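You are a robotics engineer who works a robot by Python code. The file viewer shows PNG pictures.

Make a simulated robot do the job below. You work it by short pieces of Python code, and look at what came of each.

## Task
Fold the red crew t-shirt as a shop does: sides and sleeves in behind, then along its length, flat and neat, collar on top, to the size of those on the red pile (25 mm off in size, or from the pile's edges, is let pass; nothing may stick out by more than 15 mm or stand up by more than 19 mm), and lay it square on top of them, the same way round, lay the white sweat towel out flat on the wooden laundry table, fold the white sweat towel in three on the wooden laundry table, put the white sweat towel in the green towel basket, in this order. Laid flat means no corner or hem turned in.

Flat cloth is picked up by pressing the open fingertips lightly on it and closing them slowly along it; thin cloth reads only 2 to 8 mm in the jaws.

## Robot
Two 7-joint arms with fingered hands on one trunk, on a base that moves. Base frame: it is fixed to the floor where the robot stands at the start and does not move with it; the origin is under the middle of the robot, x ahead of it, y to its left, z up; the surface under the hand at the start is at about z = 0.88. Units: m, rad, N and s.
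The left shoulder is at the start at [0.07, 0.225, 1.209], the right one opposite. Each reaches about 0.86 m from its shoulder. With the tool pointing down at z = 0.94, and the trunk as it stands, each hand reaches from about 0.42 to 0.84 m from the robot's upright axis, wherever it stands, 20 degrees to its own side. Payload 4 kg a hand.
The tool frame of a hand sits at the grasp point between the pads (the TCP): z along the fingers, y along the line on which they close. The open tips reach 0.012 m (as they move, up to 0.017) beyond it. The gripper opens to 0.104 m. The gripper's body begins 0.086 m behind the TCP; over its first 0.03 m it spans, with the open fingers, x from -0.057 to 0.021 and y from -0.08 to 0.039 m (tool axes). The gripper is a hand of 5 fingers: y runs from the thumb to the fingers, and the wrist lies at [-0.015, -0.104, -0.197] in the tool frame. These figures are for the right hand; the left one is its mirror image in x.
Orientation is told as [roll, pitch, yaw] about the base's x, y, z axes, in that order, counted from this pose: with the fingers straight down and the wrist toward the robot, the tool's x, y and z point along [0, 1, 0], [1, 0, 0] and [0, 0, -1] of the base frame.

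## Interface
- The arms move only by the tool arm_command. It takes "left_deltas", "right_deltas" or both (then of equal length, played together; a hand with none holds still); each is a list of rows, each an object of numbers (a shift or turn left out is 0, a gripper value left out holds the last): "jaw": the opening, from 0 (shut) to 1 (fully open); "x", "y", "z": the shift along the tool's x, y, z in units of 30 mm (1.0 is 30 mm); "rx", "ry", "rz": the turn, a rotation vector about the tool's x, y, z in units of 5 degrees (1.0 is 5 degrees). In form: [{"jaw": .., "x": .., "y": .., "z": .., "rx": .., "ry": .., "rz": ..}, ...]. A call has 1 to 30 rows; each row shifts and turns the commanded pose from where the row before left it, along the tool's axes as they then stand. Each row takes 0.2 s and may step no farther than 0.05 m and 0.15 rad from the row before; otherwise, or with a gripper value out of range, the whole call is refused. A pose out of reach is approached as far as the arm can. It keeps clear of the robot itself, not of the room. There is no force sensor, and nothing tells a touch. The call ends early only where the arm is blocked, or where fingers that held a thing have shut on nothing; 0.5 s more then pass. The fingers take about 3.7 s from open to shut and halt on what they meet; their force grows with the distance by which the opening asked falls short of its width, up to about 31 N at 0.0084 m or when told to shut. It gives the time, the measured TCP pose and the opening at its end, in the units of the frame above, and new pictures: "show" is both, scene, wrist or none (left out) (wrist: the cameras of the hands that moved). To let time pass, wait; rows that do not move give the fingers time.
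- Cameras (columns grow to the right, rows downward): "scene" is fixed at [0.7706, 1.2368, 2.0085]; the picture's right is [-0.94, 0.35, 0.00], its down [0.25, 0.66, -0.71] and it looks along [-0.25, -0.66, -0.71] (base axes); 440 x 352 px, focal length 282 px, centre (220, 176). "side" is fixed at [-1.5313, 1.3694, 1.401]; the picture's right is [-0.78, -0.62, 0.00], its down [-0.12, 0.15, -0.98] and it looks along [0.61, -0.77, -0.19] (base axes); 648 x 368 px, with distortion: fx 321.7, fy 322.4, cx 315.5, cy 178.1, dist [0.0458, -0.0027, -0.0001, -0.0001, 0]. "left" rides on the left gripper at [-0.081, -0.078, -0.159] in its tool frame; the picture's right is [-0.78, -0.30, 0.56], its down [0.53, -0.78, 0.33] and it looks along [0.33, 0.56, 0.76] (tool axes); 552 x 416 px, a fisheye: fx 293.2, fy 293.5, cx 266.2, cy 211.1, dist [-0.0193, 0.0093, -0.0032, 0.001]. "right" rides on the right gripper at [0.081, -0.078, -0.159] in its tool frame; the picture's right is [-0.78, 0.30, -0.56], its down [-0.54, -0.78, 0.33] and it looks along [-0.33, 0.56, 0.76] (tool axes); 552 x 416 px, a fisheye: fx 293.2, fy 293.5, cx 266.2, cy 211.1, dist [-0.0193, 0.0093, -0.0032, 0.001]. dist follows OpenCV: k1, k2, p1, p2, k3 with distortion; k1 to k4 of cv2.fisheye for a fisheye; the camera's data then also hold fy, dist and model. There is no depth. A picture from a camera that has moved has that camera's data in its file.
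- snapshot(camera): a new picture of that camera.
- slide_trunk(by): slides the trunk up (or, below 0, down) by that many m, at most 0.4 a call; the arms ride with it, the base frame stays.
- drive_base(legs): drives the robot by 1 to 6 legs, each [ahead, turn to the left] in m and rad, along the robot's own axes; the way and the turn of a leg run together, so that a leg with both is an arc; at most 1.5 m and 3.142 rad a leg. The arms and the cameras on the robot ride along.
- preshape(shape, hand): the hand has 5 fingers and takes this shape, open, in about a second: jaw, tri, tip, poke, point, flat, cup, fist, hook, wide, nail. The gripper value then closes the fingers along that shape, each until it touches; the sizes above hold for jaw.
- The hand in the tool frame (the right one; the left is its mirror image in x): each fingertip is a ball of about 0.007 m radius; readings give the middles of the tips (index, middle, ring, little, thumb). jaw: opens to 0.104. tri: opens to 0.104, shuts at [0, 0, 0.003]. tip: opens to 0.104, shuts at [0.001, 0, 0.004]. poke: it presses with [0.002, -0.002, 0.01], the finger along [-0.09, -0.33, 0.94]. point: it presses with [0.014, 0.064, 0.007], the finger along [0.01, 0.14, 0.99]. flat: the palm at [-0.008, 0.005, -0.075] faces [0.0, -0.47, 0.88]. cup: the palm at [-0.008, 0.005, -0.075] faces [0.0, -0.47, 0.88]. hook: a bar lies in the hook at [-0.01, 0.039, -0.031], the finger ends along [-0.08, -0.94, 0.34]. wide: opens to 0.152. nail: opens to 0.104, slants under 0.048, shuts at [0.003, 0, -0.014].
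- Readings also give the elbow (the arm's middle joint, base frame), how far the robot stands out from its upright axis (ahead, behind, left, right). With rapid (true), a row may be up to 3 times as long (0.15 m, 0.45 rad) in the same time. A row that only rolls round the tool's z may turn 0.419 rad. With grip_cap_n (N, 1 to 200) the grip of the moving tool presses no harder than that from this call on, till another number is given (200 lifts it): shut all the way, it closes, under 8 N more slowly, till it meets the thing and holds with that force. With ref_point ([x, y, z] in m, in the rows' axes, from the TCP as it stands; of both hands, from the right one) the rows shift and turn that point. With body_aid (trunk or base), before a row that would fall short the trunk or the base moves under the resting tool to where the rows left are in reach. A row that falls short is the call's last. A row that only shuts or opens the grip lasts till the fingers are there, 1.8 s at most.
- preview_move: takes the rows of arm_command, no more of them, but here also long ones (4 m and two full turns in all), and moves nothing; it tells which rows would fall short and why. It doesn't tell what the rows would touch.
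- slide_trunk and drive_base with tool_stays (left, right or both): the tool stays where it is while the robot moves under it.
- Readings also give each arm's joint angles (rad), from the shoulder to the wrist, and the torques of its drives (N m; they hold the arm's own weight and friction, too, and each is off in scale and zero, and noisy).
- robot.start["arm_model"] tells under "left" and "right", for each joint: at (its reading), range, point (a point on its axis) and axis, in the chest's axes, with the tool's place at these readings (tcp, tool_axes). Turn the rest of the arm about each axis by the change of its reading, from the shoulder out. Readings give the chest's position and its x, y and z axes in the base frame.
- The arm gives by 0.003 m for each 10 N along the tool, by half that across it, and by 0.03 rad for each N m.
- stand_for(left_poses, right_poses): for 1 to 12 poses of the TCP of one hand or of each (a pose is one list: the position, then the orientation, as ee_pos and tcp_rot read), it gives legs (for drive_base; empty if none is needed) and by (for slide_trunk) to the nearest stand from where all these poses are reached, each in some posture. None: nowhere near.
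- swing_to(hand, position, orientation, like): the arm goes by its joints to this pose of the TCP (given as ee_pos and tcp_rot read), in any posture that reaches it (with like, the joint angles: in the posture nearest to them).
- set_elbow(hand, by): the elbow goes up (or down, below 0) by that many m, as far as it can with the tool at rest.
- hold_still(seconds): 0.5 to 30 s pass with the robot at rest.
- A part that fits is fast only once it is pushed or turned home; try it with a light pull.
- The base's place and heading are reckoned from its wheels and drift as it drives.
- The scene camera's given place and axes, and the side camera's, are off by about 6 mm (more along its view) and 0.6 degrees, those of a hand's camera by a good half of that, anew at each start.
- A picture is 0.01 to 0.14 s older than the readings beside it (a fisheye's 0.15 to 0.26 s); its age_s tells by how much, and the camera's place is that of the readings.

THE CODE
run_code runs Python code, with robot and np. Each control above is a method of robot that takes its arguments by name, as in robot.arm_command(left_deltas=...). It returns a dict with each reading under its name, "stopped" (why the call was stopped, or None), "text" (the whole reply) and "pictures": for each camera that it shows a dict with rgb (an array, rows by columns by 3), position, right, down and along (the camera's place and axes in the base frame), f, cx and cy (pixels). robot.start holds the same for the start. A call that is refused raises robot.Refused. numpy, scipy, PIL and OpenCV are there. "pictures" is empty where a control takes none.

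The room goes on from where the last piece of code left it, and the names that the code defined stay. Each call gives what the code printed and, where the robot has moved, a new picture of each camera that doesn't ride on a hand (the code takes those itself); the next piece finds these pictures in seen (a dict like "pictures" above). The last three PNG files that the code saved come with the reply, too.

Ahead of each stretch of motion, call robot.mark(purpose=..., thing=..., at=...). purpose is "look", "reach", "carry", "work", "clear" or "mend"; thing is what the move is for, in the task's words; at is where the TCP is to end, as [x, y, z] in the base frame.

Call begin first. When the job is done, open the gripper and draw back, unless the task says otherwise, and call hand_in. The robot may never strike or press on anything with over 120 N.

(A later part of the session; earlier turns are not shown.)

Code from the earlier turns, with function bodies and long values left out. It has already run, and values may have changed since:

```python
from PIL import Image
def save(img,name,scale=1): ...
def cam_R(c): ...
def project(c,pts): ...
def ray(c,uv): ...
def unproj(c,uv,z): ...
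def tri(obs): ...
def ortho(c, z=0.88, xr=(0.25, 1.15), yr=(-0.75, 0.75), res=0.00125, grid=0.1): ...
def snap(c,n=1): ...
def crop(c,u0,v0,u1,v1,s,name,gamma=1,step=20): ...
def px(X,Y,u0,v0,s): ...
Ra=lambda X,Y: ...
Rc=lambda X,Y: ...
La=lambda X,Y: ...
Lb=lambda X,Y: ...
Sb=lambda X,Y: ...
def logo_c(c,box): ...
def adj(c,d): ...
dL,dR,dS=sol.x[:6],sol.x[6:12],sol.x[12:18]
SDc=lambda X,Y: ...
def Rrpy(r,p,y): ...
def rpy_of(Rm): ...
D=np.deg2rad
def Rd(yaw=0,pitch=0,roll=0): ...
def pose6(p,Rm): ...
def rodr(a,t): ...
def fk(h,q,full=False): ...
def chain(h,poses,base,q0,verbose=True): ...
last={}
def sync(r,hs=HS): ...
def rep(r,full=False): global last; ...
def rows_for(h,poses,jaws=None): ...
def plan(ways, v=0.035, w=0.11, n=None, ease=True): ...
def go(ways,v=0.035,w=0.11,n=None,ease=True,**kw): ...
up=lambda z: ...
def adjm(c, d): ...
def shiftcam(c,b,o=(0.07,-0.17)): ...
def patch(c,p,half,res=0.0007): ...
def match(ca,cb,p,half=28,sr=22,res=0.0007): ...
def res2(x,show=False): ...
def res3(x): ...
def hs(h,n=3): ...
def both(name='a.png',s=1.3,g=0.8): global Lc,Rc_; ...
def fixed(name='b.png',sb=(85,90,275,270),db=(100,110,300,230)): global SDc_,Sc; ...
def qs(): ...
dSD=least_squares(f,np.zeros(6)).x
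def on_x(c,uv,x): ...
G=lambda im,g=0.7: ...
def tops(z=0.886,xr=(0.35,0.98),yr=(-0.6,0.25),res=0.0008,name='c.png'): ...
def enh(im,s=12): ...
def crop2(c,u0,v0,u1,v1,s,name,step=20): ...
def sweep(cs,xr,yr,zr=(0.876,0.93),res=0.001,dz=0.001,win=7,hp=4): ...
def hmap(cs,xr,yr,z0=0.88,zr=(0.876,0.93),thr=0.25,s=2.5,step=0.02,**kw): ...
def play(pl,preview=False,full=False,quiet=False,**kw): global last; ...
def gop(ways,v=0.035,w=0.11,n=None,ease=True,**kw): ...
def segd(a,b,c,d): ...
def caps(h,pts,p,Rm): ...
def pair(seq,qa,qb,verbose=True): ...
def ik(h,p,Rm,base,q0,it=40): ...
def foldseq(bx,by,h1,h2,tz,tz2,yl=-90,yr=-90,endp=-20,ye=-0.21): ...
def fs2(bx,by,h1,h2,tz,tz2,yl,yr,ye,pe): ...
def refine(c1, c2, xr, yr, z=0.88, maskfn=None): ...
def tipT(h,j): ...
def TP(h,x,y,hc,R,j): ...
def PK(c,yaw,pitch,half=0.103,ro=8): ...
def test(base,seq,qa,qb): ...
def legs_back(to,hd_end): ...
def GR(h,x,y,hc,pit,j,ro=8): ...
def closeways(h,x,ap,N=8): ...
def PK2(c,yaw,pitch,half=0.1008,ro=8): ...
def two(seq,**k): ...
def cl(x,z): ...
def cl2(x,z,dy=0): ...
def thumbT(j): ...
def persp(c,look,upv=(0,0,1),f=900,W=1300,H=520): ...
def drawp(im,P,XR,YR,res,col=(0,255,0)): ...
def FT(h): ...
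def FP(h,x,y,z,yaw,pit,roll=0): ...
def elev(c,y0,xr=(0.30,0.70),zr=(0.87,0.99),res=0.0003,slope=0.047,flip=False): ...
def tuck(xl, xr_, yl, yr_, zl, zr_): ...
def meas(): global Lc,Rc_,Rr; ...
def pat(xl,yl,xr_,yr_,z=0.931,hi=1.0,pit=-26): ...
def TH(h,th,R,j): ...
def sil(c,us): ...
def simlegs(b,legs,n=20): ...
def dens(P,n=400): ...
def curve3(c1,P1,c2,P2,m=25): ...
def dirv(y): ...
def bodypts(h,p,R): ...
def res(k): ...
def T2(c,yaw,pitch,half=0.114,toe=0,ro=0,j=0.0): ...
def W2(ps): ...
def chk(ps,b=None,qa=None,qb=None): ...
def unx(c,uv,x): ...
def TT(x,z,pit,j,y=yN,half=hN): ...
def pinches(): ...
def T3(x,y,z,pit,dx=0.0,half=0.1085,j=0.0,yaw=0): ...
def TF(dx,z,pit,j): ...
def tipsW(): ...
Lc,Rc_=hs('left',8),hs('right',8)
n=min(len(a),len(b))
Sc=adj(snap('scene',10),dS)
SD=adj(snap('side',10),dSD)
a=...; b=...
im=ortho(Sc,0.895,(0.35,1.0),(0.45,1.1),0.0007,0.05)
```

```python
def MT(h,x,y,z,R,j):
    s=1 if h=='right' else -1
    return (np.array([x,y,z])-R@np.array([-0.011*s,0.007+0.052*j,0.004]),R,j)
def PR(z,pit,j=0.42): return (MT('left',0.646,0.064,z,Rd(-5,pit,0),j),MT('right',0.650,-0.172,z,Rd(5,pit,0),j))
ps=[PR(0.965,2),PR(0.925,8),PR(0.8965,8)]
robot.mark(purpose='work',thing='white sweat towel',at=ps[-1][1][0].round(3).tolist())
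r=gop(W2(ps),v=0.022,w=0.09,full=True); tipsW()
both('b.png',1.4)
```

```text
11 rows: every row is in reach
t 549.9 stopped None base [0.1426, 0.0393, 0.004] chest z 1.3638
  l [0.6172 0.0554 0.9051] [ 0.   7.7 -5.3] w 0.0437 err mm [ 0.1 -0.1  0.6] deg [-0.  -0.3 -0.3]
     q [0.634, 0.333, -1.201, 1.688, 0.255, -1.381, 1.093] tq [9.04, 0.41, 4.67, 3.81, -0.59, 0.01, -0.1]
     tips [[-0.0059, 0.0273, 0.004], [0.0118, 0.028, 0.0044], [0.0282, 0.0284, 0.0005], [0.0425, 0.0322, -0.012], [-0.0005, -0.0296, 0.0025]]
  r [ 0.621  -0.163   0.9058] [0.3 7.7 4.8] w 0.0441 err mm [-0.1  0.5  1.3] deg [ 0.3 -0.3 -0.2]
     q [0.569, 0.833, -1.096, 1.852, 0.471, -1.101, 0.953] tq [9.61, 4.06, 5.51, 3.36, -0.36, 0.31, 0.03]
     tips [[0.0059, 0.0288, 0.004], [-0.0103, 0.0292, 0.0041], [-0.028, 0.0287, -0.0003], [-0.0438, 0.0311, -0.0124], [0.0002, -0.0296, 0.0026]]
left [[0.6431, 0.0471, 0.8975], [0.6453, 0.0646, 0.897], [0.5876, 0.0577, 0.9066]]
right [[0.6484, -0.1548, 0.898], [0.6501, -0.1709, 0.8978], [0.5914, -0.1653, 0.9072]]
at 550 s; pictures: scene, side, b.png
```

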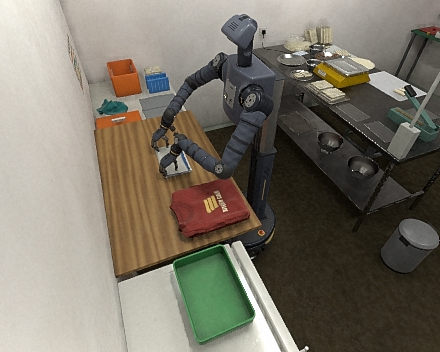

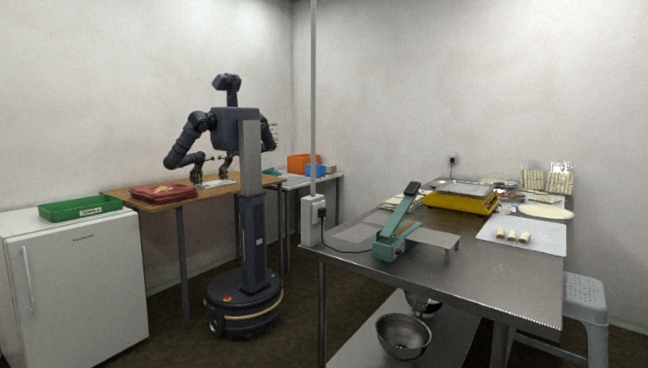

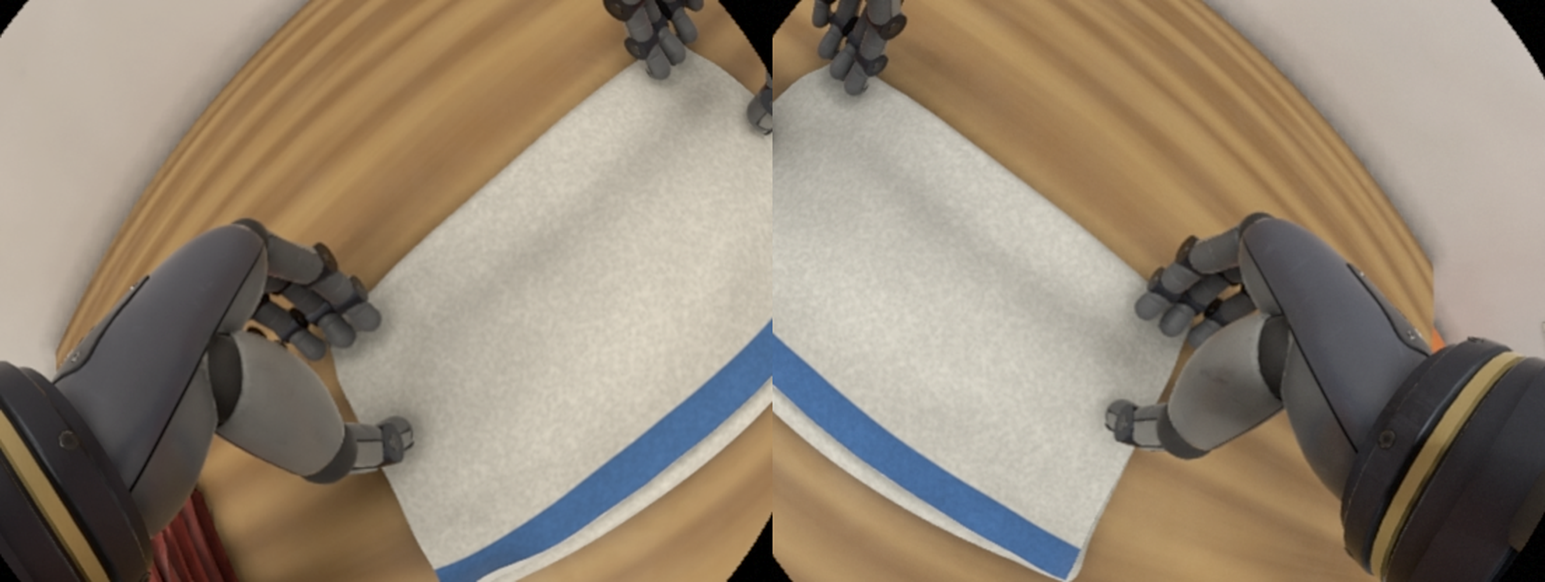

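```python
yT=-0.054; hT=0.096; TOE=11
def PG(xl,xr,z,pit,j): return (TH('left',[xl,yT+hT+0.008*j/0.4,z],Rd(-TOE,pit,0),j),TH('right',[xr,yT-hT-0.008*j/0.4,z],Rd(TOE,pit,0),j))
ps=[PR(0.94,7),PG(0.52,0.525,0.96,-3,0.42),PG(0.476,0.482,0.945,-10,0.42)]
robot.mark(purpose='reach',thing='white sweat towel',at=ps[-1][1][0].round(3).tolist())
r=gop(W2(ps),v=0.022,w=0.09,full=True)
Lc,Rc_=hs('left',8),hs('right',8); both('b.png',1.4); tops(0.897,(0.44,0.75),(-0.24,0.13),0.0004)
Sc=adj(snap('scene',8),dS); crop(Sc,148,138,198,185,16,'a.png',1.0)
```

```text
10 rows: every row is in reach
t 552.8 stopped None base [0.1425, 0.0393, 0.004] chest z 1.3639
  l [0.5037 0.0457 0.951 ] [  0.  -10.3 -11.2] w 0.0441 err mm [-0.8  0.8 -1.2] deg [-0.1 -0.3 -0.2]
     q [0.459, 0.463, -1.438, 2.159, -0.274, -1.511, 1.288] tq [7.0, 0.06, 4.15, 5.88, -0.96, 0.19, -0.06]
     tips [[-0.006, 0.0291, 0.004], [0.0113, 0.0291, 0.0041], [0.0282, 0.0284, 0.0005], [0.0425, 0.0322, -0.012], [-0.0005, -0.0296, 0.0025]]
  r [ 0.5107 -0.1525  0.9524] [  0.4 -10.1  10.7] w 0.0441 err mm [0.2 0.4 0.2] deg [ 0.4 -0.  -0.2]
     q [0.215, 1.096, -1.115, 2.332, -0.18, -1.023, 1.312] tq [5.98, 6.35, 5.02, 4.52, -0.73, 0.33, 0.01]
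     tips [[0.0059, 0.0288, 0.004], [-0.0103, 0.0292, 0.0041], [-0.028, 0.0287, -0.0003], [-0.0438, 0.0311, -0.0124], [0.0002, -0.0296, 0.0026]]
at 553 s; pictures: scene, side, b.png, c.png, a.png
```

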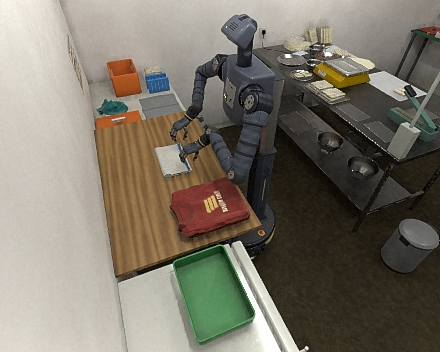

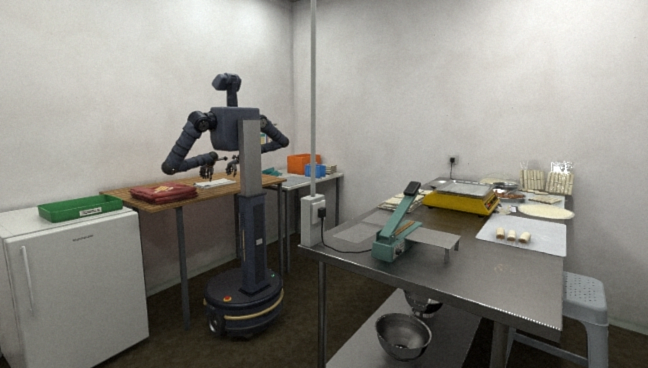

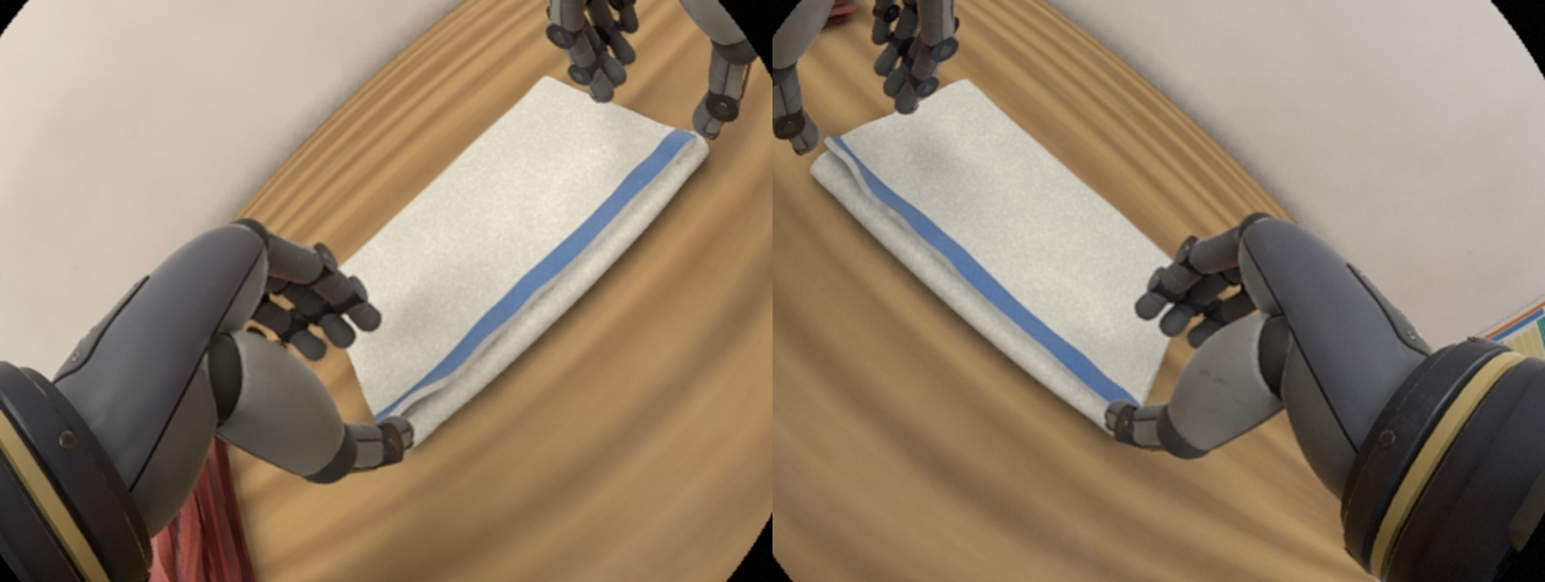

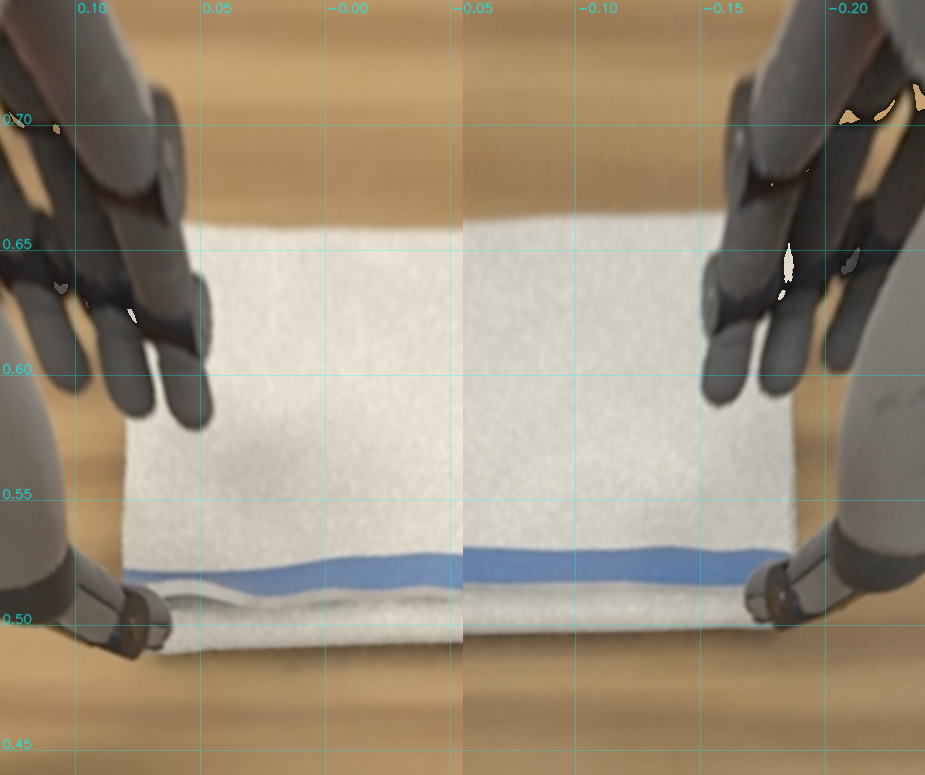

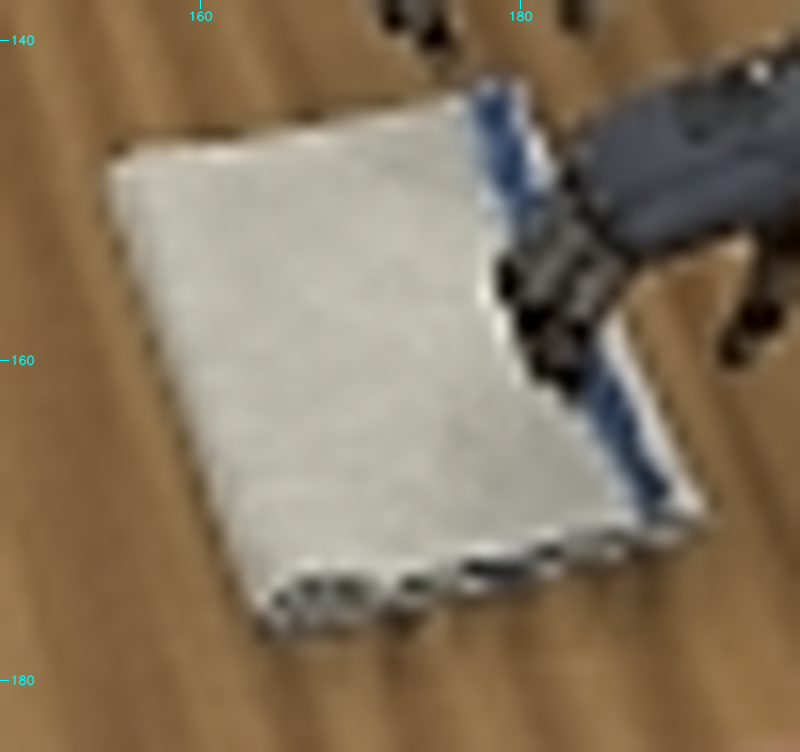

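```python
ps=[PG(0.478,0.487,0.912,-9,0.43),PG(0.479,0.488,0.8885,-7.5,0.43)]
robot.mark(purpose='reach',thing='white sweat towel',at=ps[-1][1][0].round(3).tolist())
r=gop(W2(ps),v=0.014,full=True); tipsW(); both('b.png',1.4)
```

```text
7 rows: every row is in reach
t 554.7 stopped None base [0.1425, 0.0393, 0.004] chest z 1.3643
  l [0.5078 0.0456 0.8959] [ -0.1  -8.  -11.1] w 0.0441 err mm [-0.5  0.7  1.5] deg [-0.2 -0.5 -0.1]
     q [0.433, 0.456, -1.457, 1.997, -0.279, -1.37, 1.342] tq [5.87, 0.29, 2.83, 4.48, -0.05, 0.09, -0.1]
     tips [[-0.006, 0.0291, 0.004], [0.0109, 0.0289, 0.0026], [0.0282, 0.0284, 0.0005], [0.0425, 0.0322, -0.012], [-0.0005, -0.0296, 0.0025]]
  r [ 0.5175 -0.1516  0.8964] [ 0.3 -7.8 10.8] w 0.0441 err mm [0.2 1.3 2. ] deg [ 0.3 -0.2 -0.1]
     q [0.195, 1.004, -1.134, 2.15, -0.204, -0.932, 1.306] tq [4.87, 6.26, 3.91, 3.71, -0.23, 0.28, -0.04]
     tips [[0.0059, 0.0288, 0.004], [-0.0103, 0.0292, 0.0041], [-0.028, 0.0287, -0.0003], [-0.0438, 0.0311, -0.0124], [0.0002, -0.0296, 0.0026]]
left [[0.5355, 0.034, 0.896], [0.5383, 0.0507, 0.8973], [0.4793, 0.0507, 0.8893]]
right [[0.5449, -0.1403, 0.8964], [0.5484, -0.1562, 0.8962], [0.489, -0.1568, 0.8898]]
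at 555 s; pictures: scene, side, b.png
```

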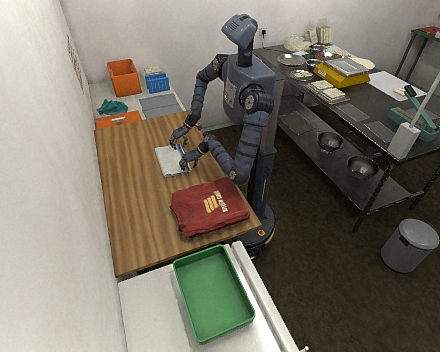

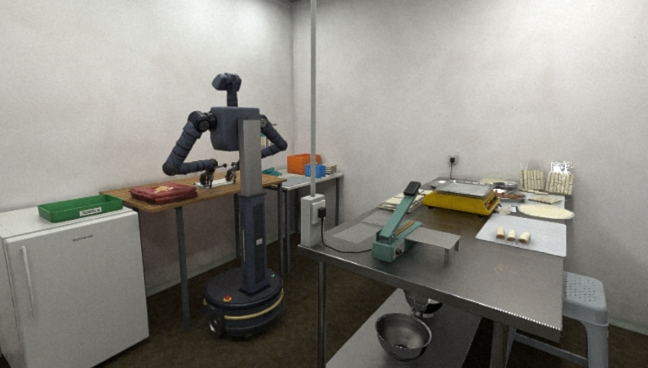

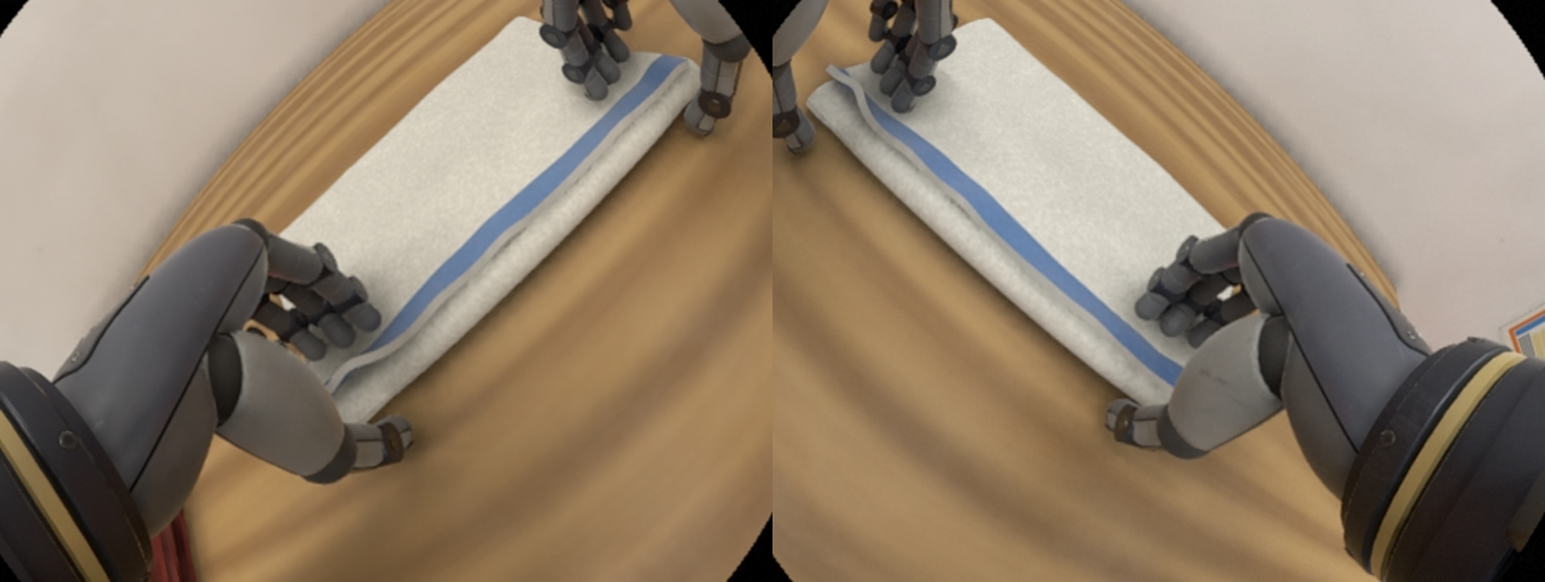

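```python
def PM(dx,z,pit,j): return (MT('left',0.5385+dx,0.0505,z,Rd(-TOE,pit,0),j),MT('right',0.548+dx,-0.157,z,Rd(TOE,pit,0),j))
ps=[PM(0,0.8930,-7,0.33),PM(-0.001,0.8932,-10,0.2),PM(-0.002,0.8945,-15,0.1),PM(-0.006,0.895,-17,0.0)]
for p in ps: print([(q[0]+q[1]@thumbT(q[2])).round(4) for q in p])
r=go(W2(ps),n=11,ease=False,grip_cap_n=15,full=True); tipsW()
Lc,Rc_=hs('left',4),hs('right',4); pinches()
```

```text
[array([0.4881, 0.0491, 0.889 ]), array([ 0.4976, -0.1556,  0.889 ])]
[array([0.5005, 0.0465, 0.889 ]), array([ 0.51 , -0.153,  0.889])]
[array([0.5098, 0.0445, 0.8899]), array([ 0.5193, -0.151 ,  0.8899])]
[array([0.5157, 0.0426, 0.8925]), array([ 0.5252, -0.1491,  0.8925])]
t 557.4 stopped None base [0.1426, 0.0393, 0.004] chest z 1.3639
  l [0.5217 0.0414 0.8964] [ -0.2 -17.4 -11.1] w 0.0137 err mm [-1.   0.2 -0.4] deg [-0.2 -0.4 -0.2]
     q [0.41, 0.459, -1.504, 1.953, -0.499, -1.312, 1.443] tq [5.94, 1.17, 3.51, 5.14, -0.84, 0.08, -0.06]
     tips [[-0.0051, 0.013, 0.0039], [0.0116, 0.0153, 0.0037], [0.0278, 0.0108, 0.0011], [0.0431, 0.0134, -0.0119], [-0.0008, -0.0043, 0.0003]]
  r [ 0.5318 -0.1472  0.898 ] [  0.2 -17.1  10.9] w 0.0137 err mm [-0.4  0.5  1.2] deg [ 0.2 -0.1 -0.1]
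     q [0.12, 0.979, -1.114, 2.107, -0.49, -0.869, 1.461] tq [4.99, 6.57, 5.04, 3.99, -0.69, -0.02, 0.0]
     tips [[0.0063, 0.014, 0.0043], [-0.0111, 0.0129, 0.0026], [-0.027, 0.0095, 0.0009], [-0.044, 0.0102, -0.0112], [0.0021, -0.0054, 0.0001]]
left [[0.534, 0.0338, 0.8966], [0.5394, 0.0497, 0.8974], [0.5176, 0.0414, 0.8948]]
right [[0.545, -0.1382, 0.898], [0.5468, -0.1556, 0.8993], [0.5264, -0.1461, 0.8963]]
at 557 s; pictures: scene, side, a.png, b.png
```

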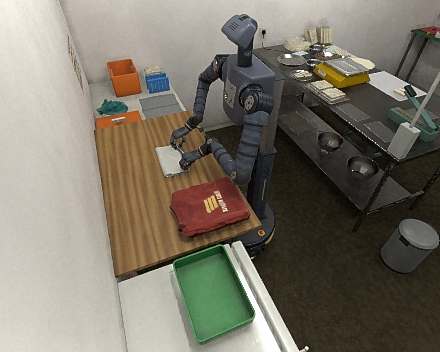

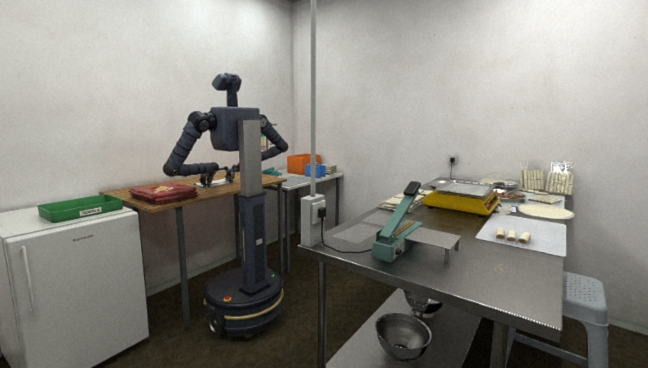

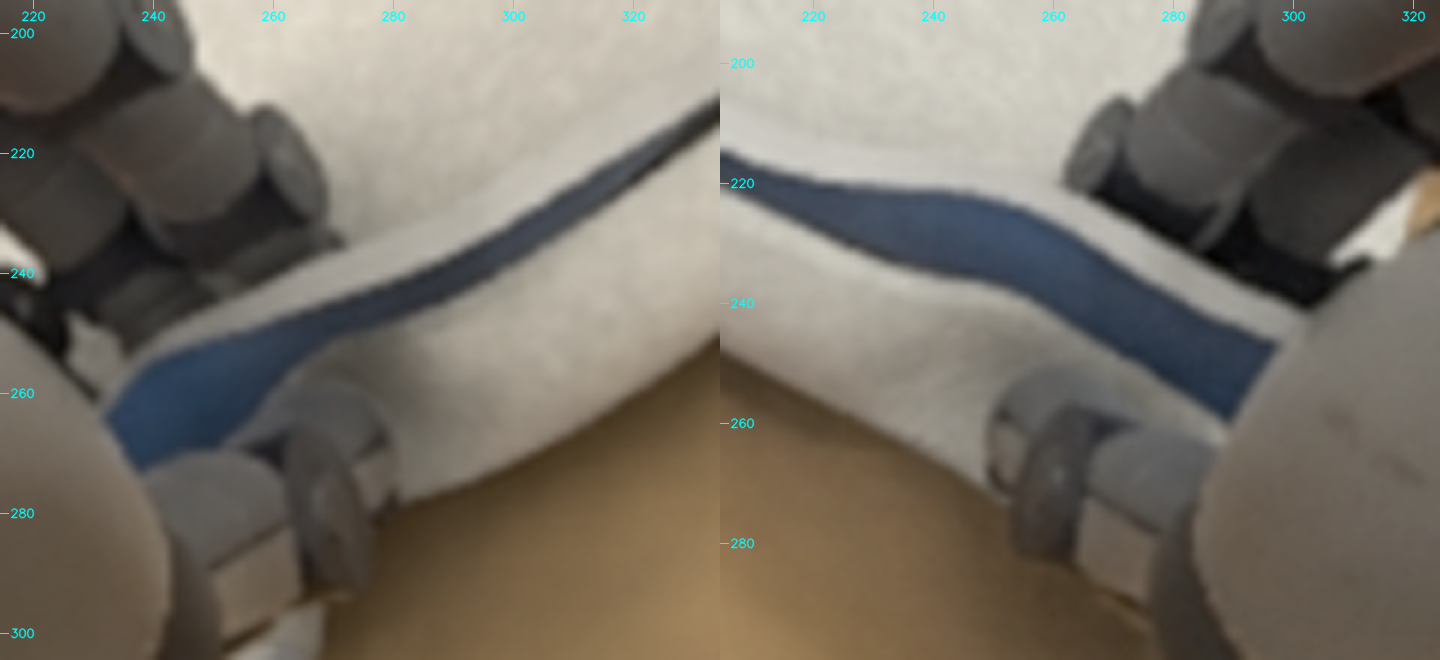

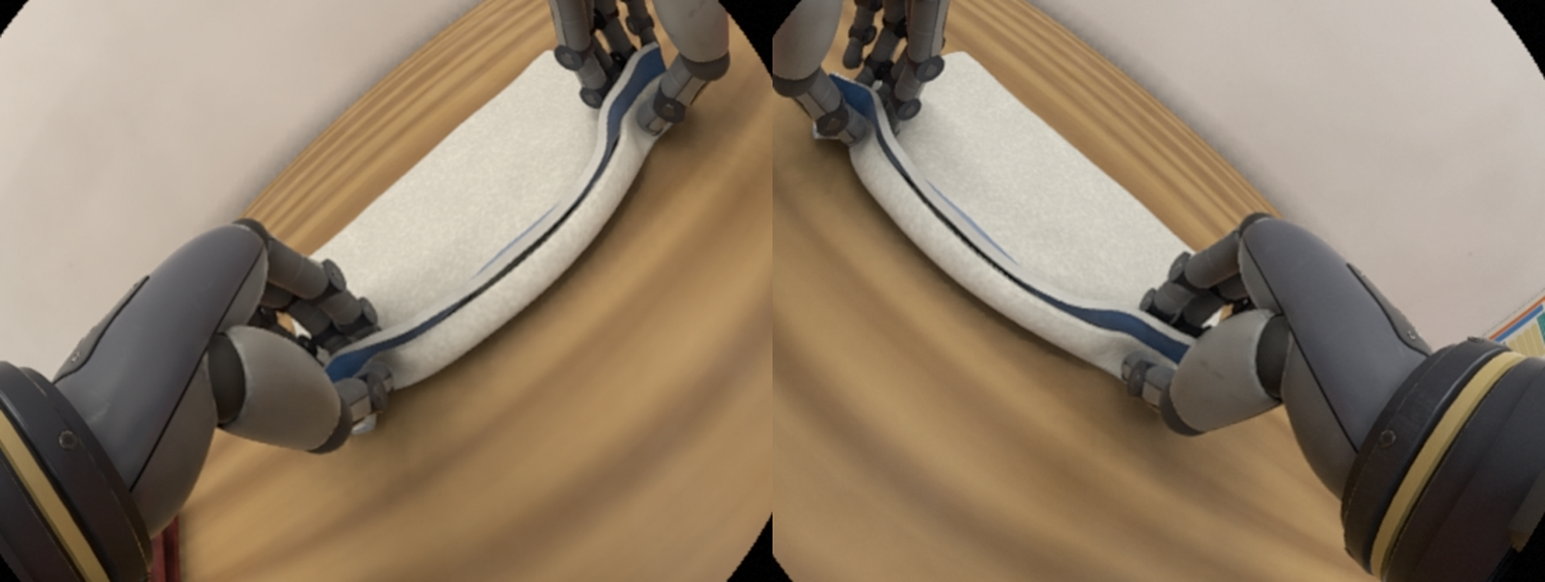

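```python
def TC(x,y,z,pit,j=0.0,yaw=0,dx=0.0,half=0.0945):
    a=D(yaw); t=np.array([-np.sin(a),np.cos(a),0]); f=np.array([np.cos(a),np.sin(a),0]); c=np.array([x,y,z])
    return ((c+half*t+dx*f,Rd(yaw-TOE,pit,0),j),(c-half*t-dx*f,Rd(yaw+TOE,pit,0),j))
ps=[TC(0.536,-0.053,0.94,-22,dx=-0.005),TC(0.58,-0.053,1.01,-25,dx=-0.004),TC(0.625,-0.04,1.07,-22,dx=-0.002),TC(0.65,0.0,1.18,-22)]
robot.mark(purpose='carry',thing='white sweat towel',at=[0.65,-0.095,1.18])
r=gop(W2(ps),v=0.025,full=True)
both('a.png'); fixed('b.png',sb=(110,80,240,200),db=(130,100,270,210))
print(unproj(Sc,(400,268),0.0),unproj(Sc,(385,255),0.0), last['stands out'])
```

```text
15 rows: every row is in reach
t 560.9 stopped None base [0.1425, 0.0393, 0.004] chest z 1.3633
  l [0.6483 0.095  1.1793] [  0.1 -22.1 -11.2] w 0.0133 err mm [-1.7  0.5 -0.7] deg [ 0.1 -0.1 -0.1]
     q [0.909, 0.545, -1.038, 2.29, 0.236, -1.602, 1.049] tq [10.54, 2.15, 6.47, 2.31, -1.22, 0.65, -0.08]
     tips [[-0.0049, 0.0149, 0.0033], [0.0105, 0.0134, 0.0027], [0.0279, 0.0094, 0.001], [0.0431, 0.012, -0.0116], [-0.0011, -0.0034, 0.0004]]
  r [ 0.6513 -0.095   1.1809] [  0.3 -22.2  10.7] w 0.0078 err mm [ 1.3 -0.5  0.9] deg [ 0.3 -0.1 -0.2]
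     q [0.843, 0.841, -0.918, 2.363, 0.377, -1.405, 1.026] tq [11.5, 2.44, 6.94, 1.98, -1.03, 0.64, 0.02]
     tips [[0.0063, 0.0136, 0.005], [-0.0106, 0.0116, 0.004], [-0.0278, 0.0057, 0.0006], [-0.0415, 0.0084, -0.0129], [0.0023, -0.0052, 0.0016]]
[[-0.88892323  0.75502123  0.        ]] [[-0.86373153  0.62768908  0.        ]] [0.55, 0.27, 0.46, 0.54]
at 562 s; pictures: scene, side, a.png, b.png
```

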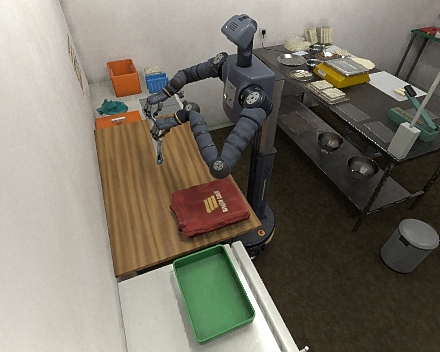

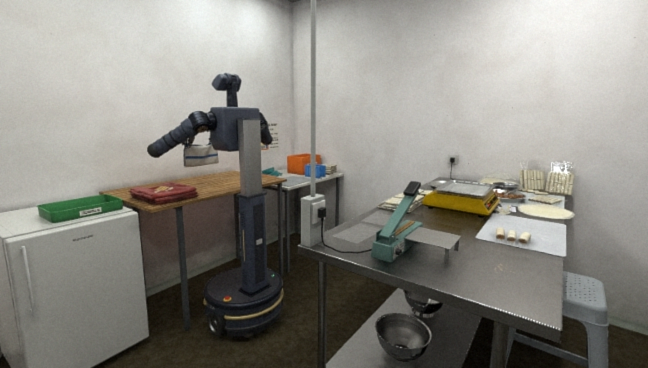

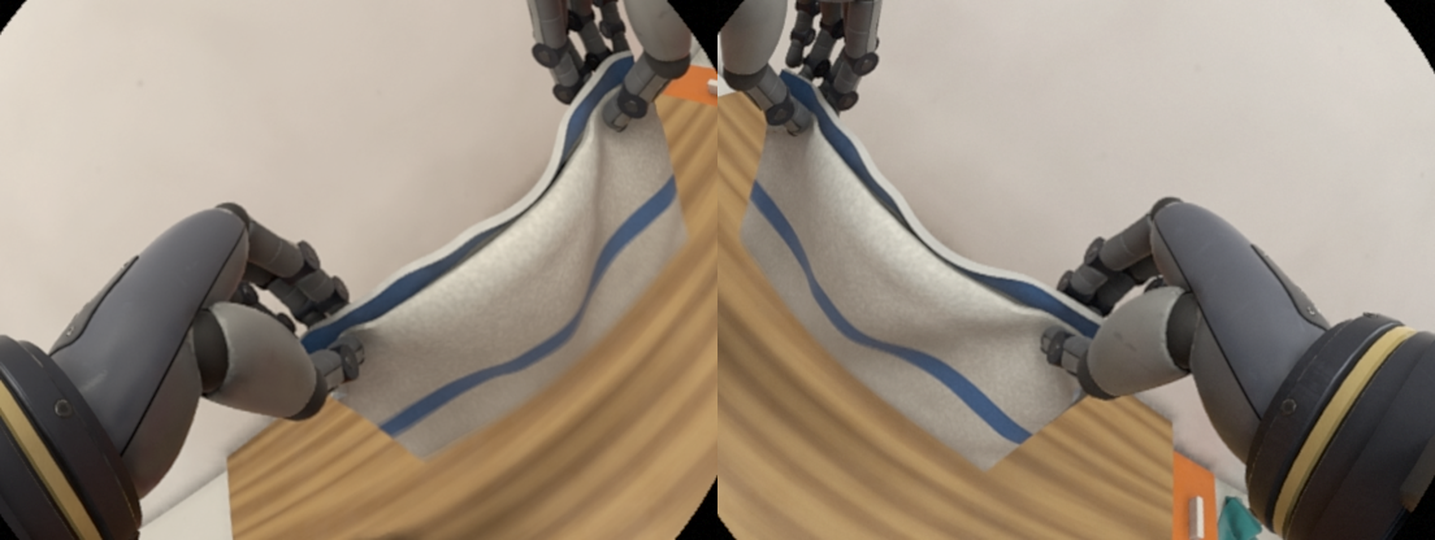

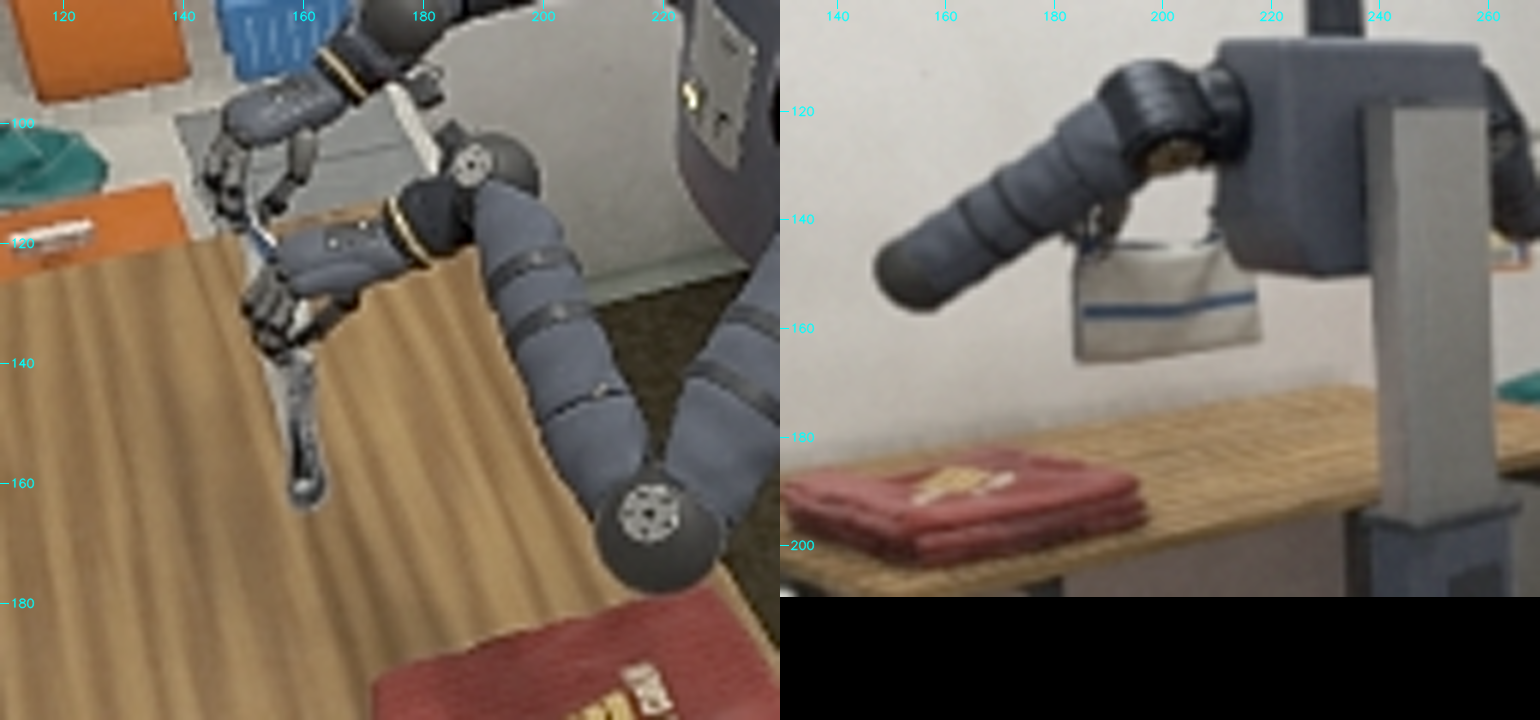

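```python
legs=[[-0.19,0],[0,1.567],[0.66,0],[0.11,-1.522]]
P=simlegs(last['robot x, y, heading'],legs); print(P[19::20].round(3), last['left_elbow'], last['right_elbow'])
robot.mark(purpose='carry',thing='white sweat towel',at=[0.53,0.76,1.18])
r=robot.drive_base(legs=legs); rep(r); print(r['text'][-150:])
Lc,Rc_=hs('left',6),hs('right',6); both('a.png',1.4); fixed('b.png',sb=(130,160,330,352),db=(20,100,220,260))
```

```text
[[-0.047  0.039  0.004]
 [-0.047  0.039  1.571]
 [-0.048  0.699  1.571]
 [ 0.021  0.771  0.049]] [0.447, 0.422, 1.192] [0.393, -0.42, 1.218]
t 574.5 stopped None base [0.0223, 0.7568, 0.053] chest z 1.3633
  l [0.5255 0.8398 1.1789] [  0.1 -22.1  -8.1] w 0.0113 err mm [-124.5  745.3   -1.1] deg [ 0.1 -0.1  3. ]
  r [0.538  0.6504 1.1808] [  0.3 -22.1  14. ] w 0.0066 err mm [-112.   744.9    0.8] deg [ 0.3 -0.1  3.1]
 0.27, 0.46, 0.54]
chest position: [0.0219, 0.7577, 1.3633]
chest axes: [[0.9984, 0.0561, -0.0001], [-0.0561, 0.9984, -0.0003], [0.0001, 0.0003, 1.0]]
at 575 s; pictures: scene, side, a.png, b.png
```

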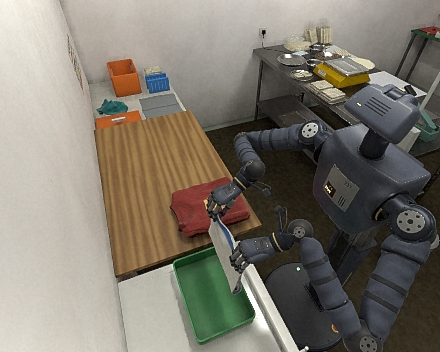

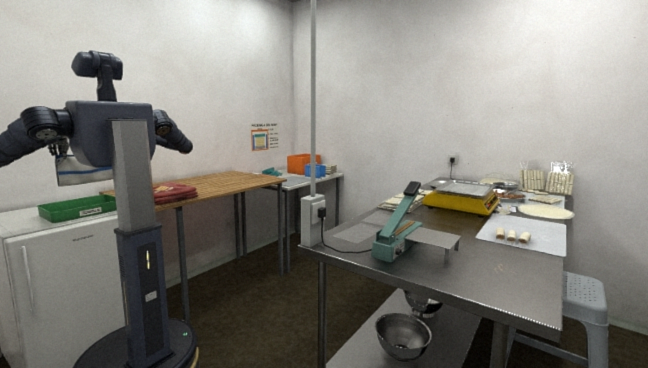

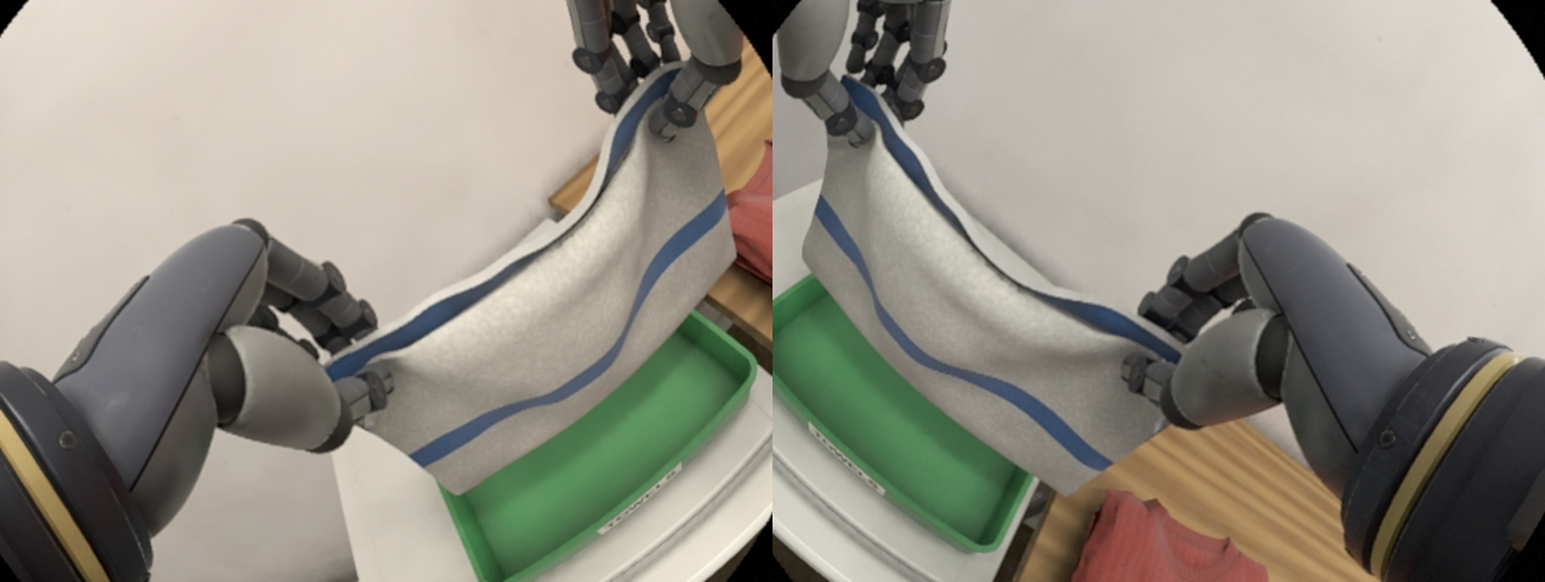

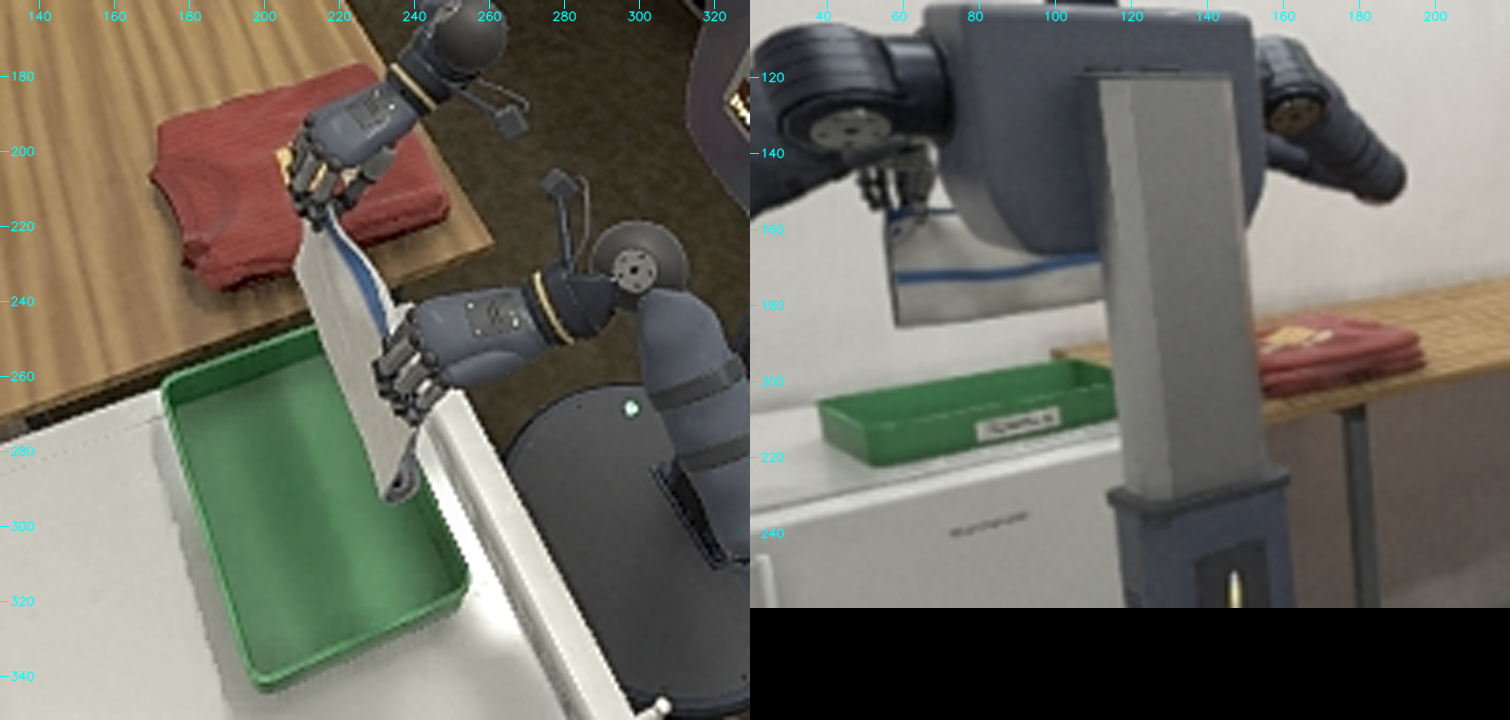

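```python
s=robot.snapshot(camera='left'); print([k for k in s.keys()])
if 'left_ee_pos' in s: print(s['left_ee_pos'],s['right_ee_pos'])
sync(s if 'left_ee_pos' in s else last)
Lc,Rc_=hs('left',6),hs('right',6)
a=G(ortho(Lc,0.913,(0.40,0.80),(0.55,1.0),0.0006,0.05)); b=G(ortho(Rc_,0.913,(0.40,0.80),(0.55,1.0),0.0006,0.05)); save(np.hstack([a,b]),'a.png')
print('bottom L',tri([(Lc,(328,353)),(Rc_,(22,184))]),'\nbottom R',tri([(Lc,(525,184)),(Rc_,(210,354))]))
print('rim NR',tri([(Lc,(538,258)),(Rc_,(153,393))]))
crop(Lc,290,150,552,416,3.6,'b.png',0.8); crop(Rc_,0,150,262,416,3.6,'c.png',0.8)
```

```text
['stopped', 'text', 'taken', 'pictures']
bottom L (array([0.52684334, 0.87391266, 1.0406894 ]), [array([-0.9, -1.6]), array([-1.3,  1.2])]) 
bottom R (array([0.53466364, 0.60677156, 1.03996694]), [array([-1. , -1.2]), array([-0.9,  1.2])])
rim NR (array([0.50168673, 0.61231523, 0.92830326]), [array([0.8, 0.9]), array([ 0.7, -1.1])])
at 575 s; pictures: a.png, b.png, c.png
```

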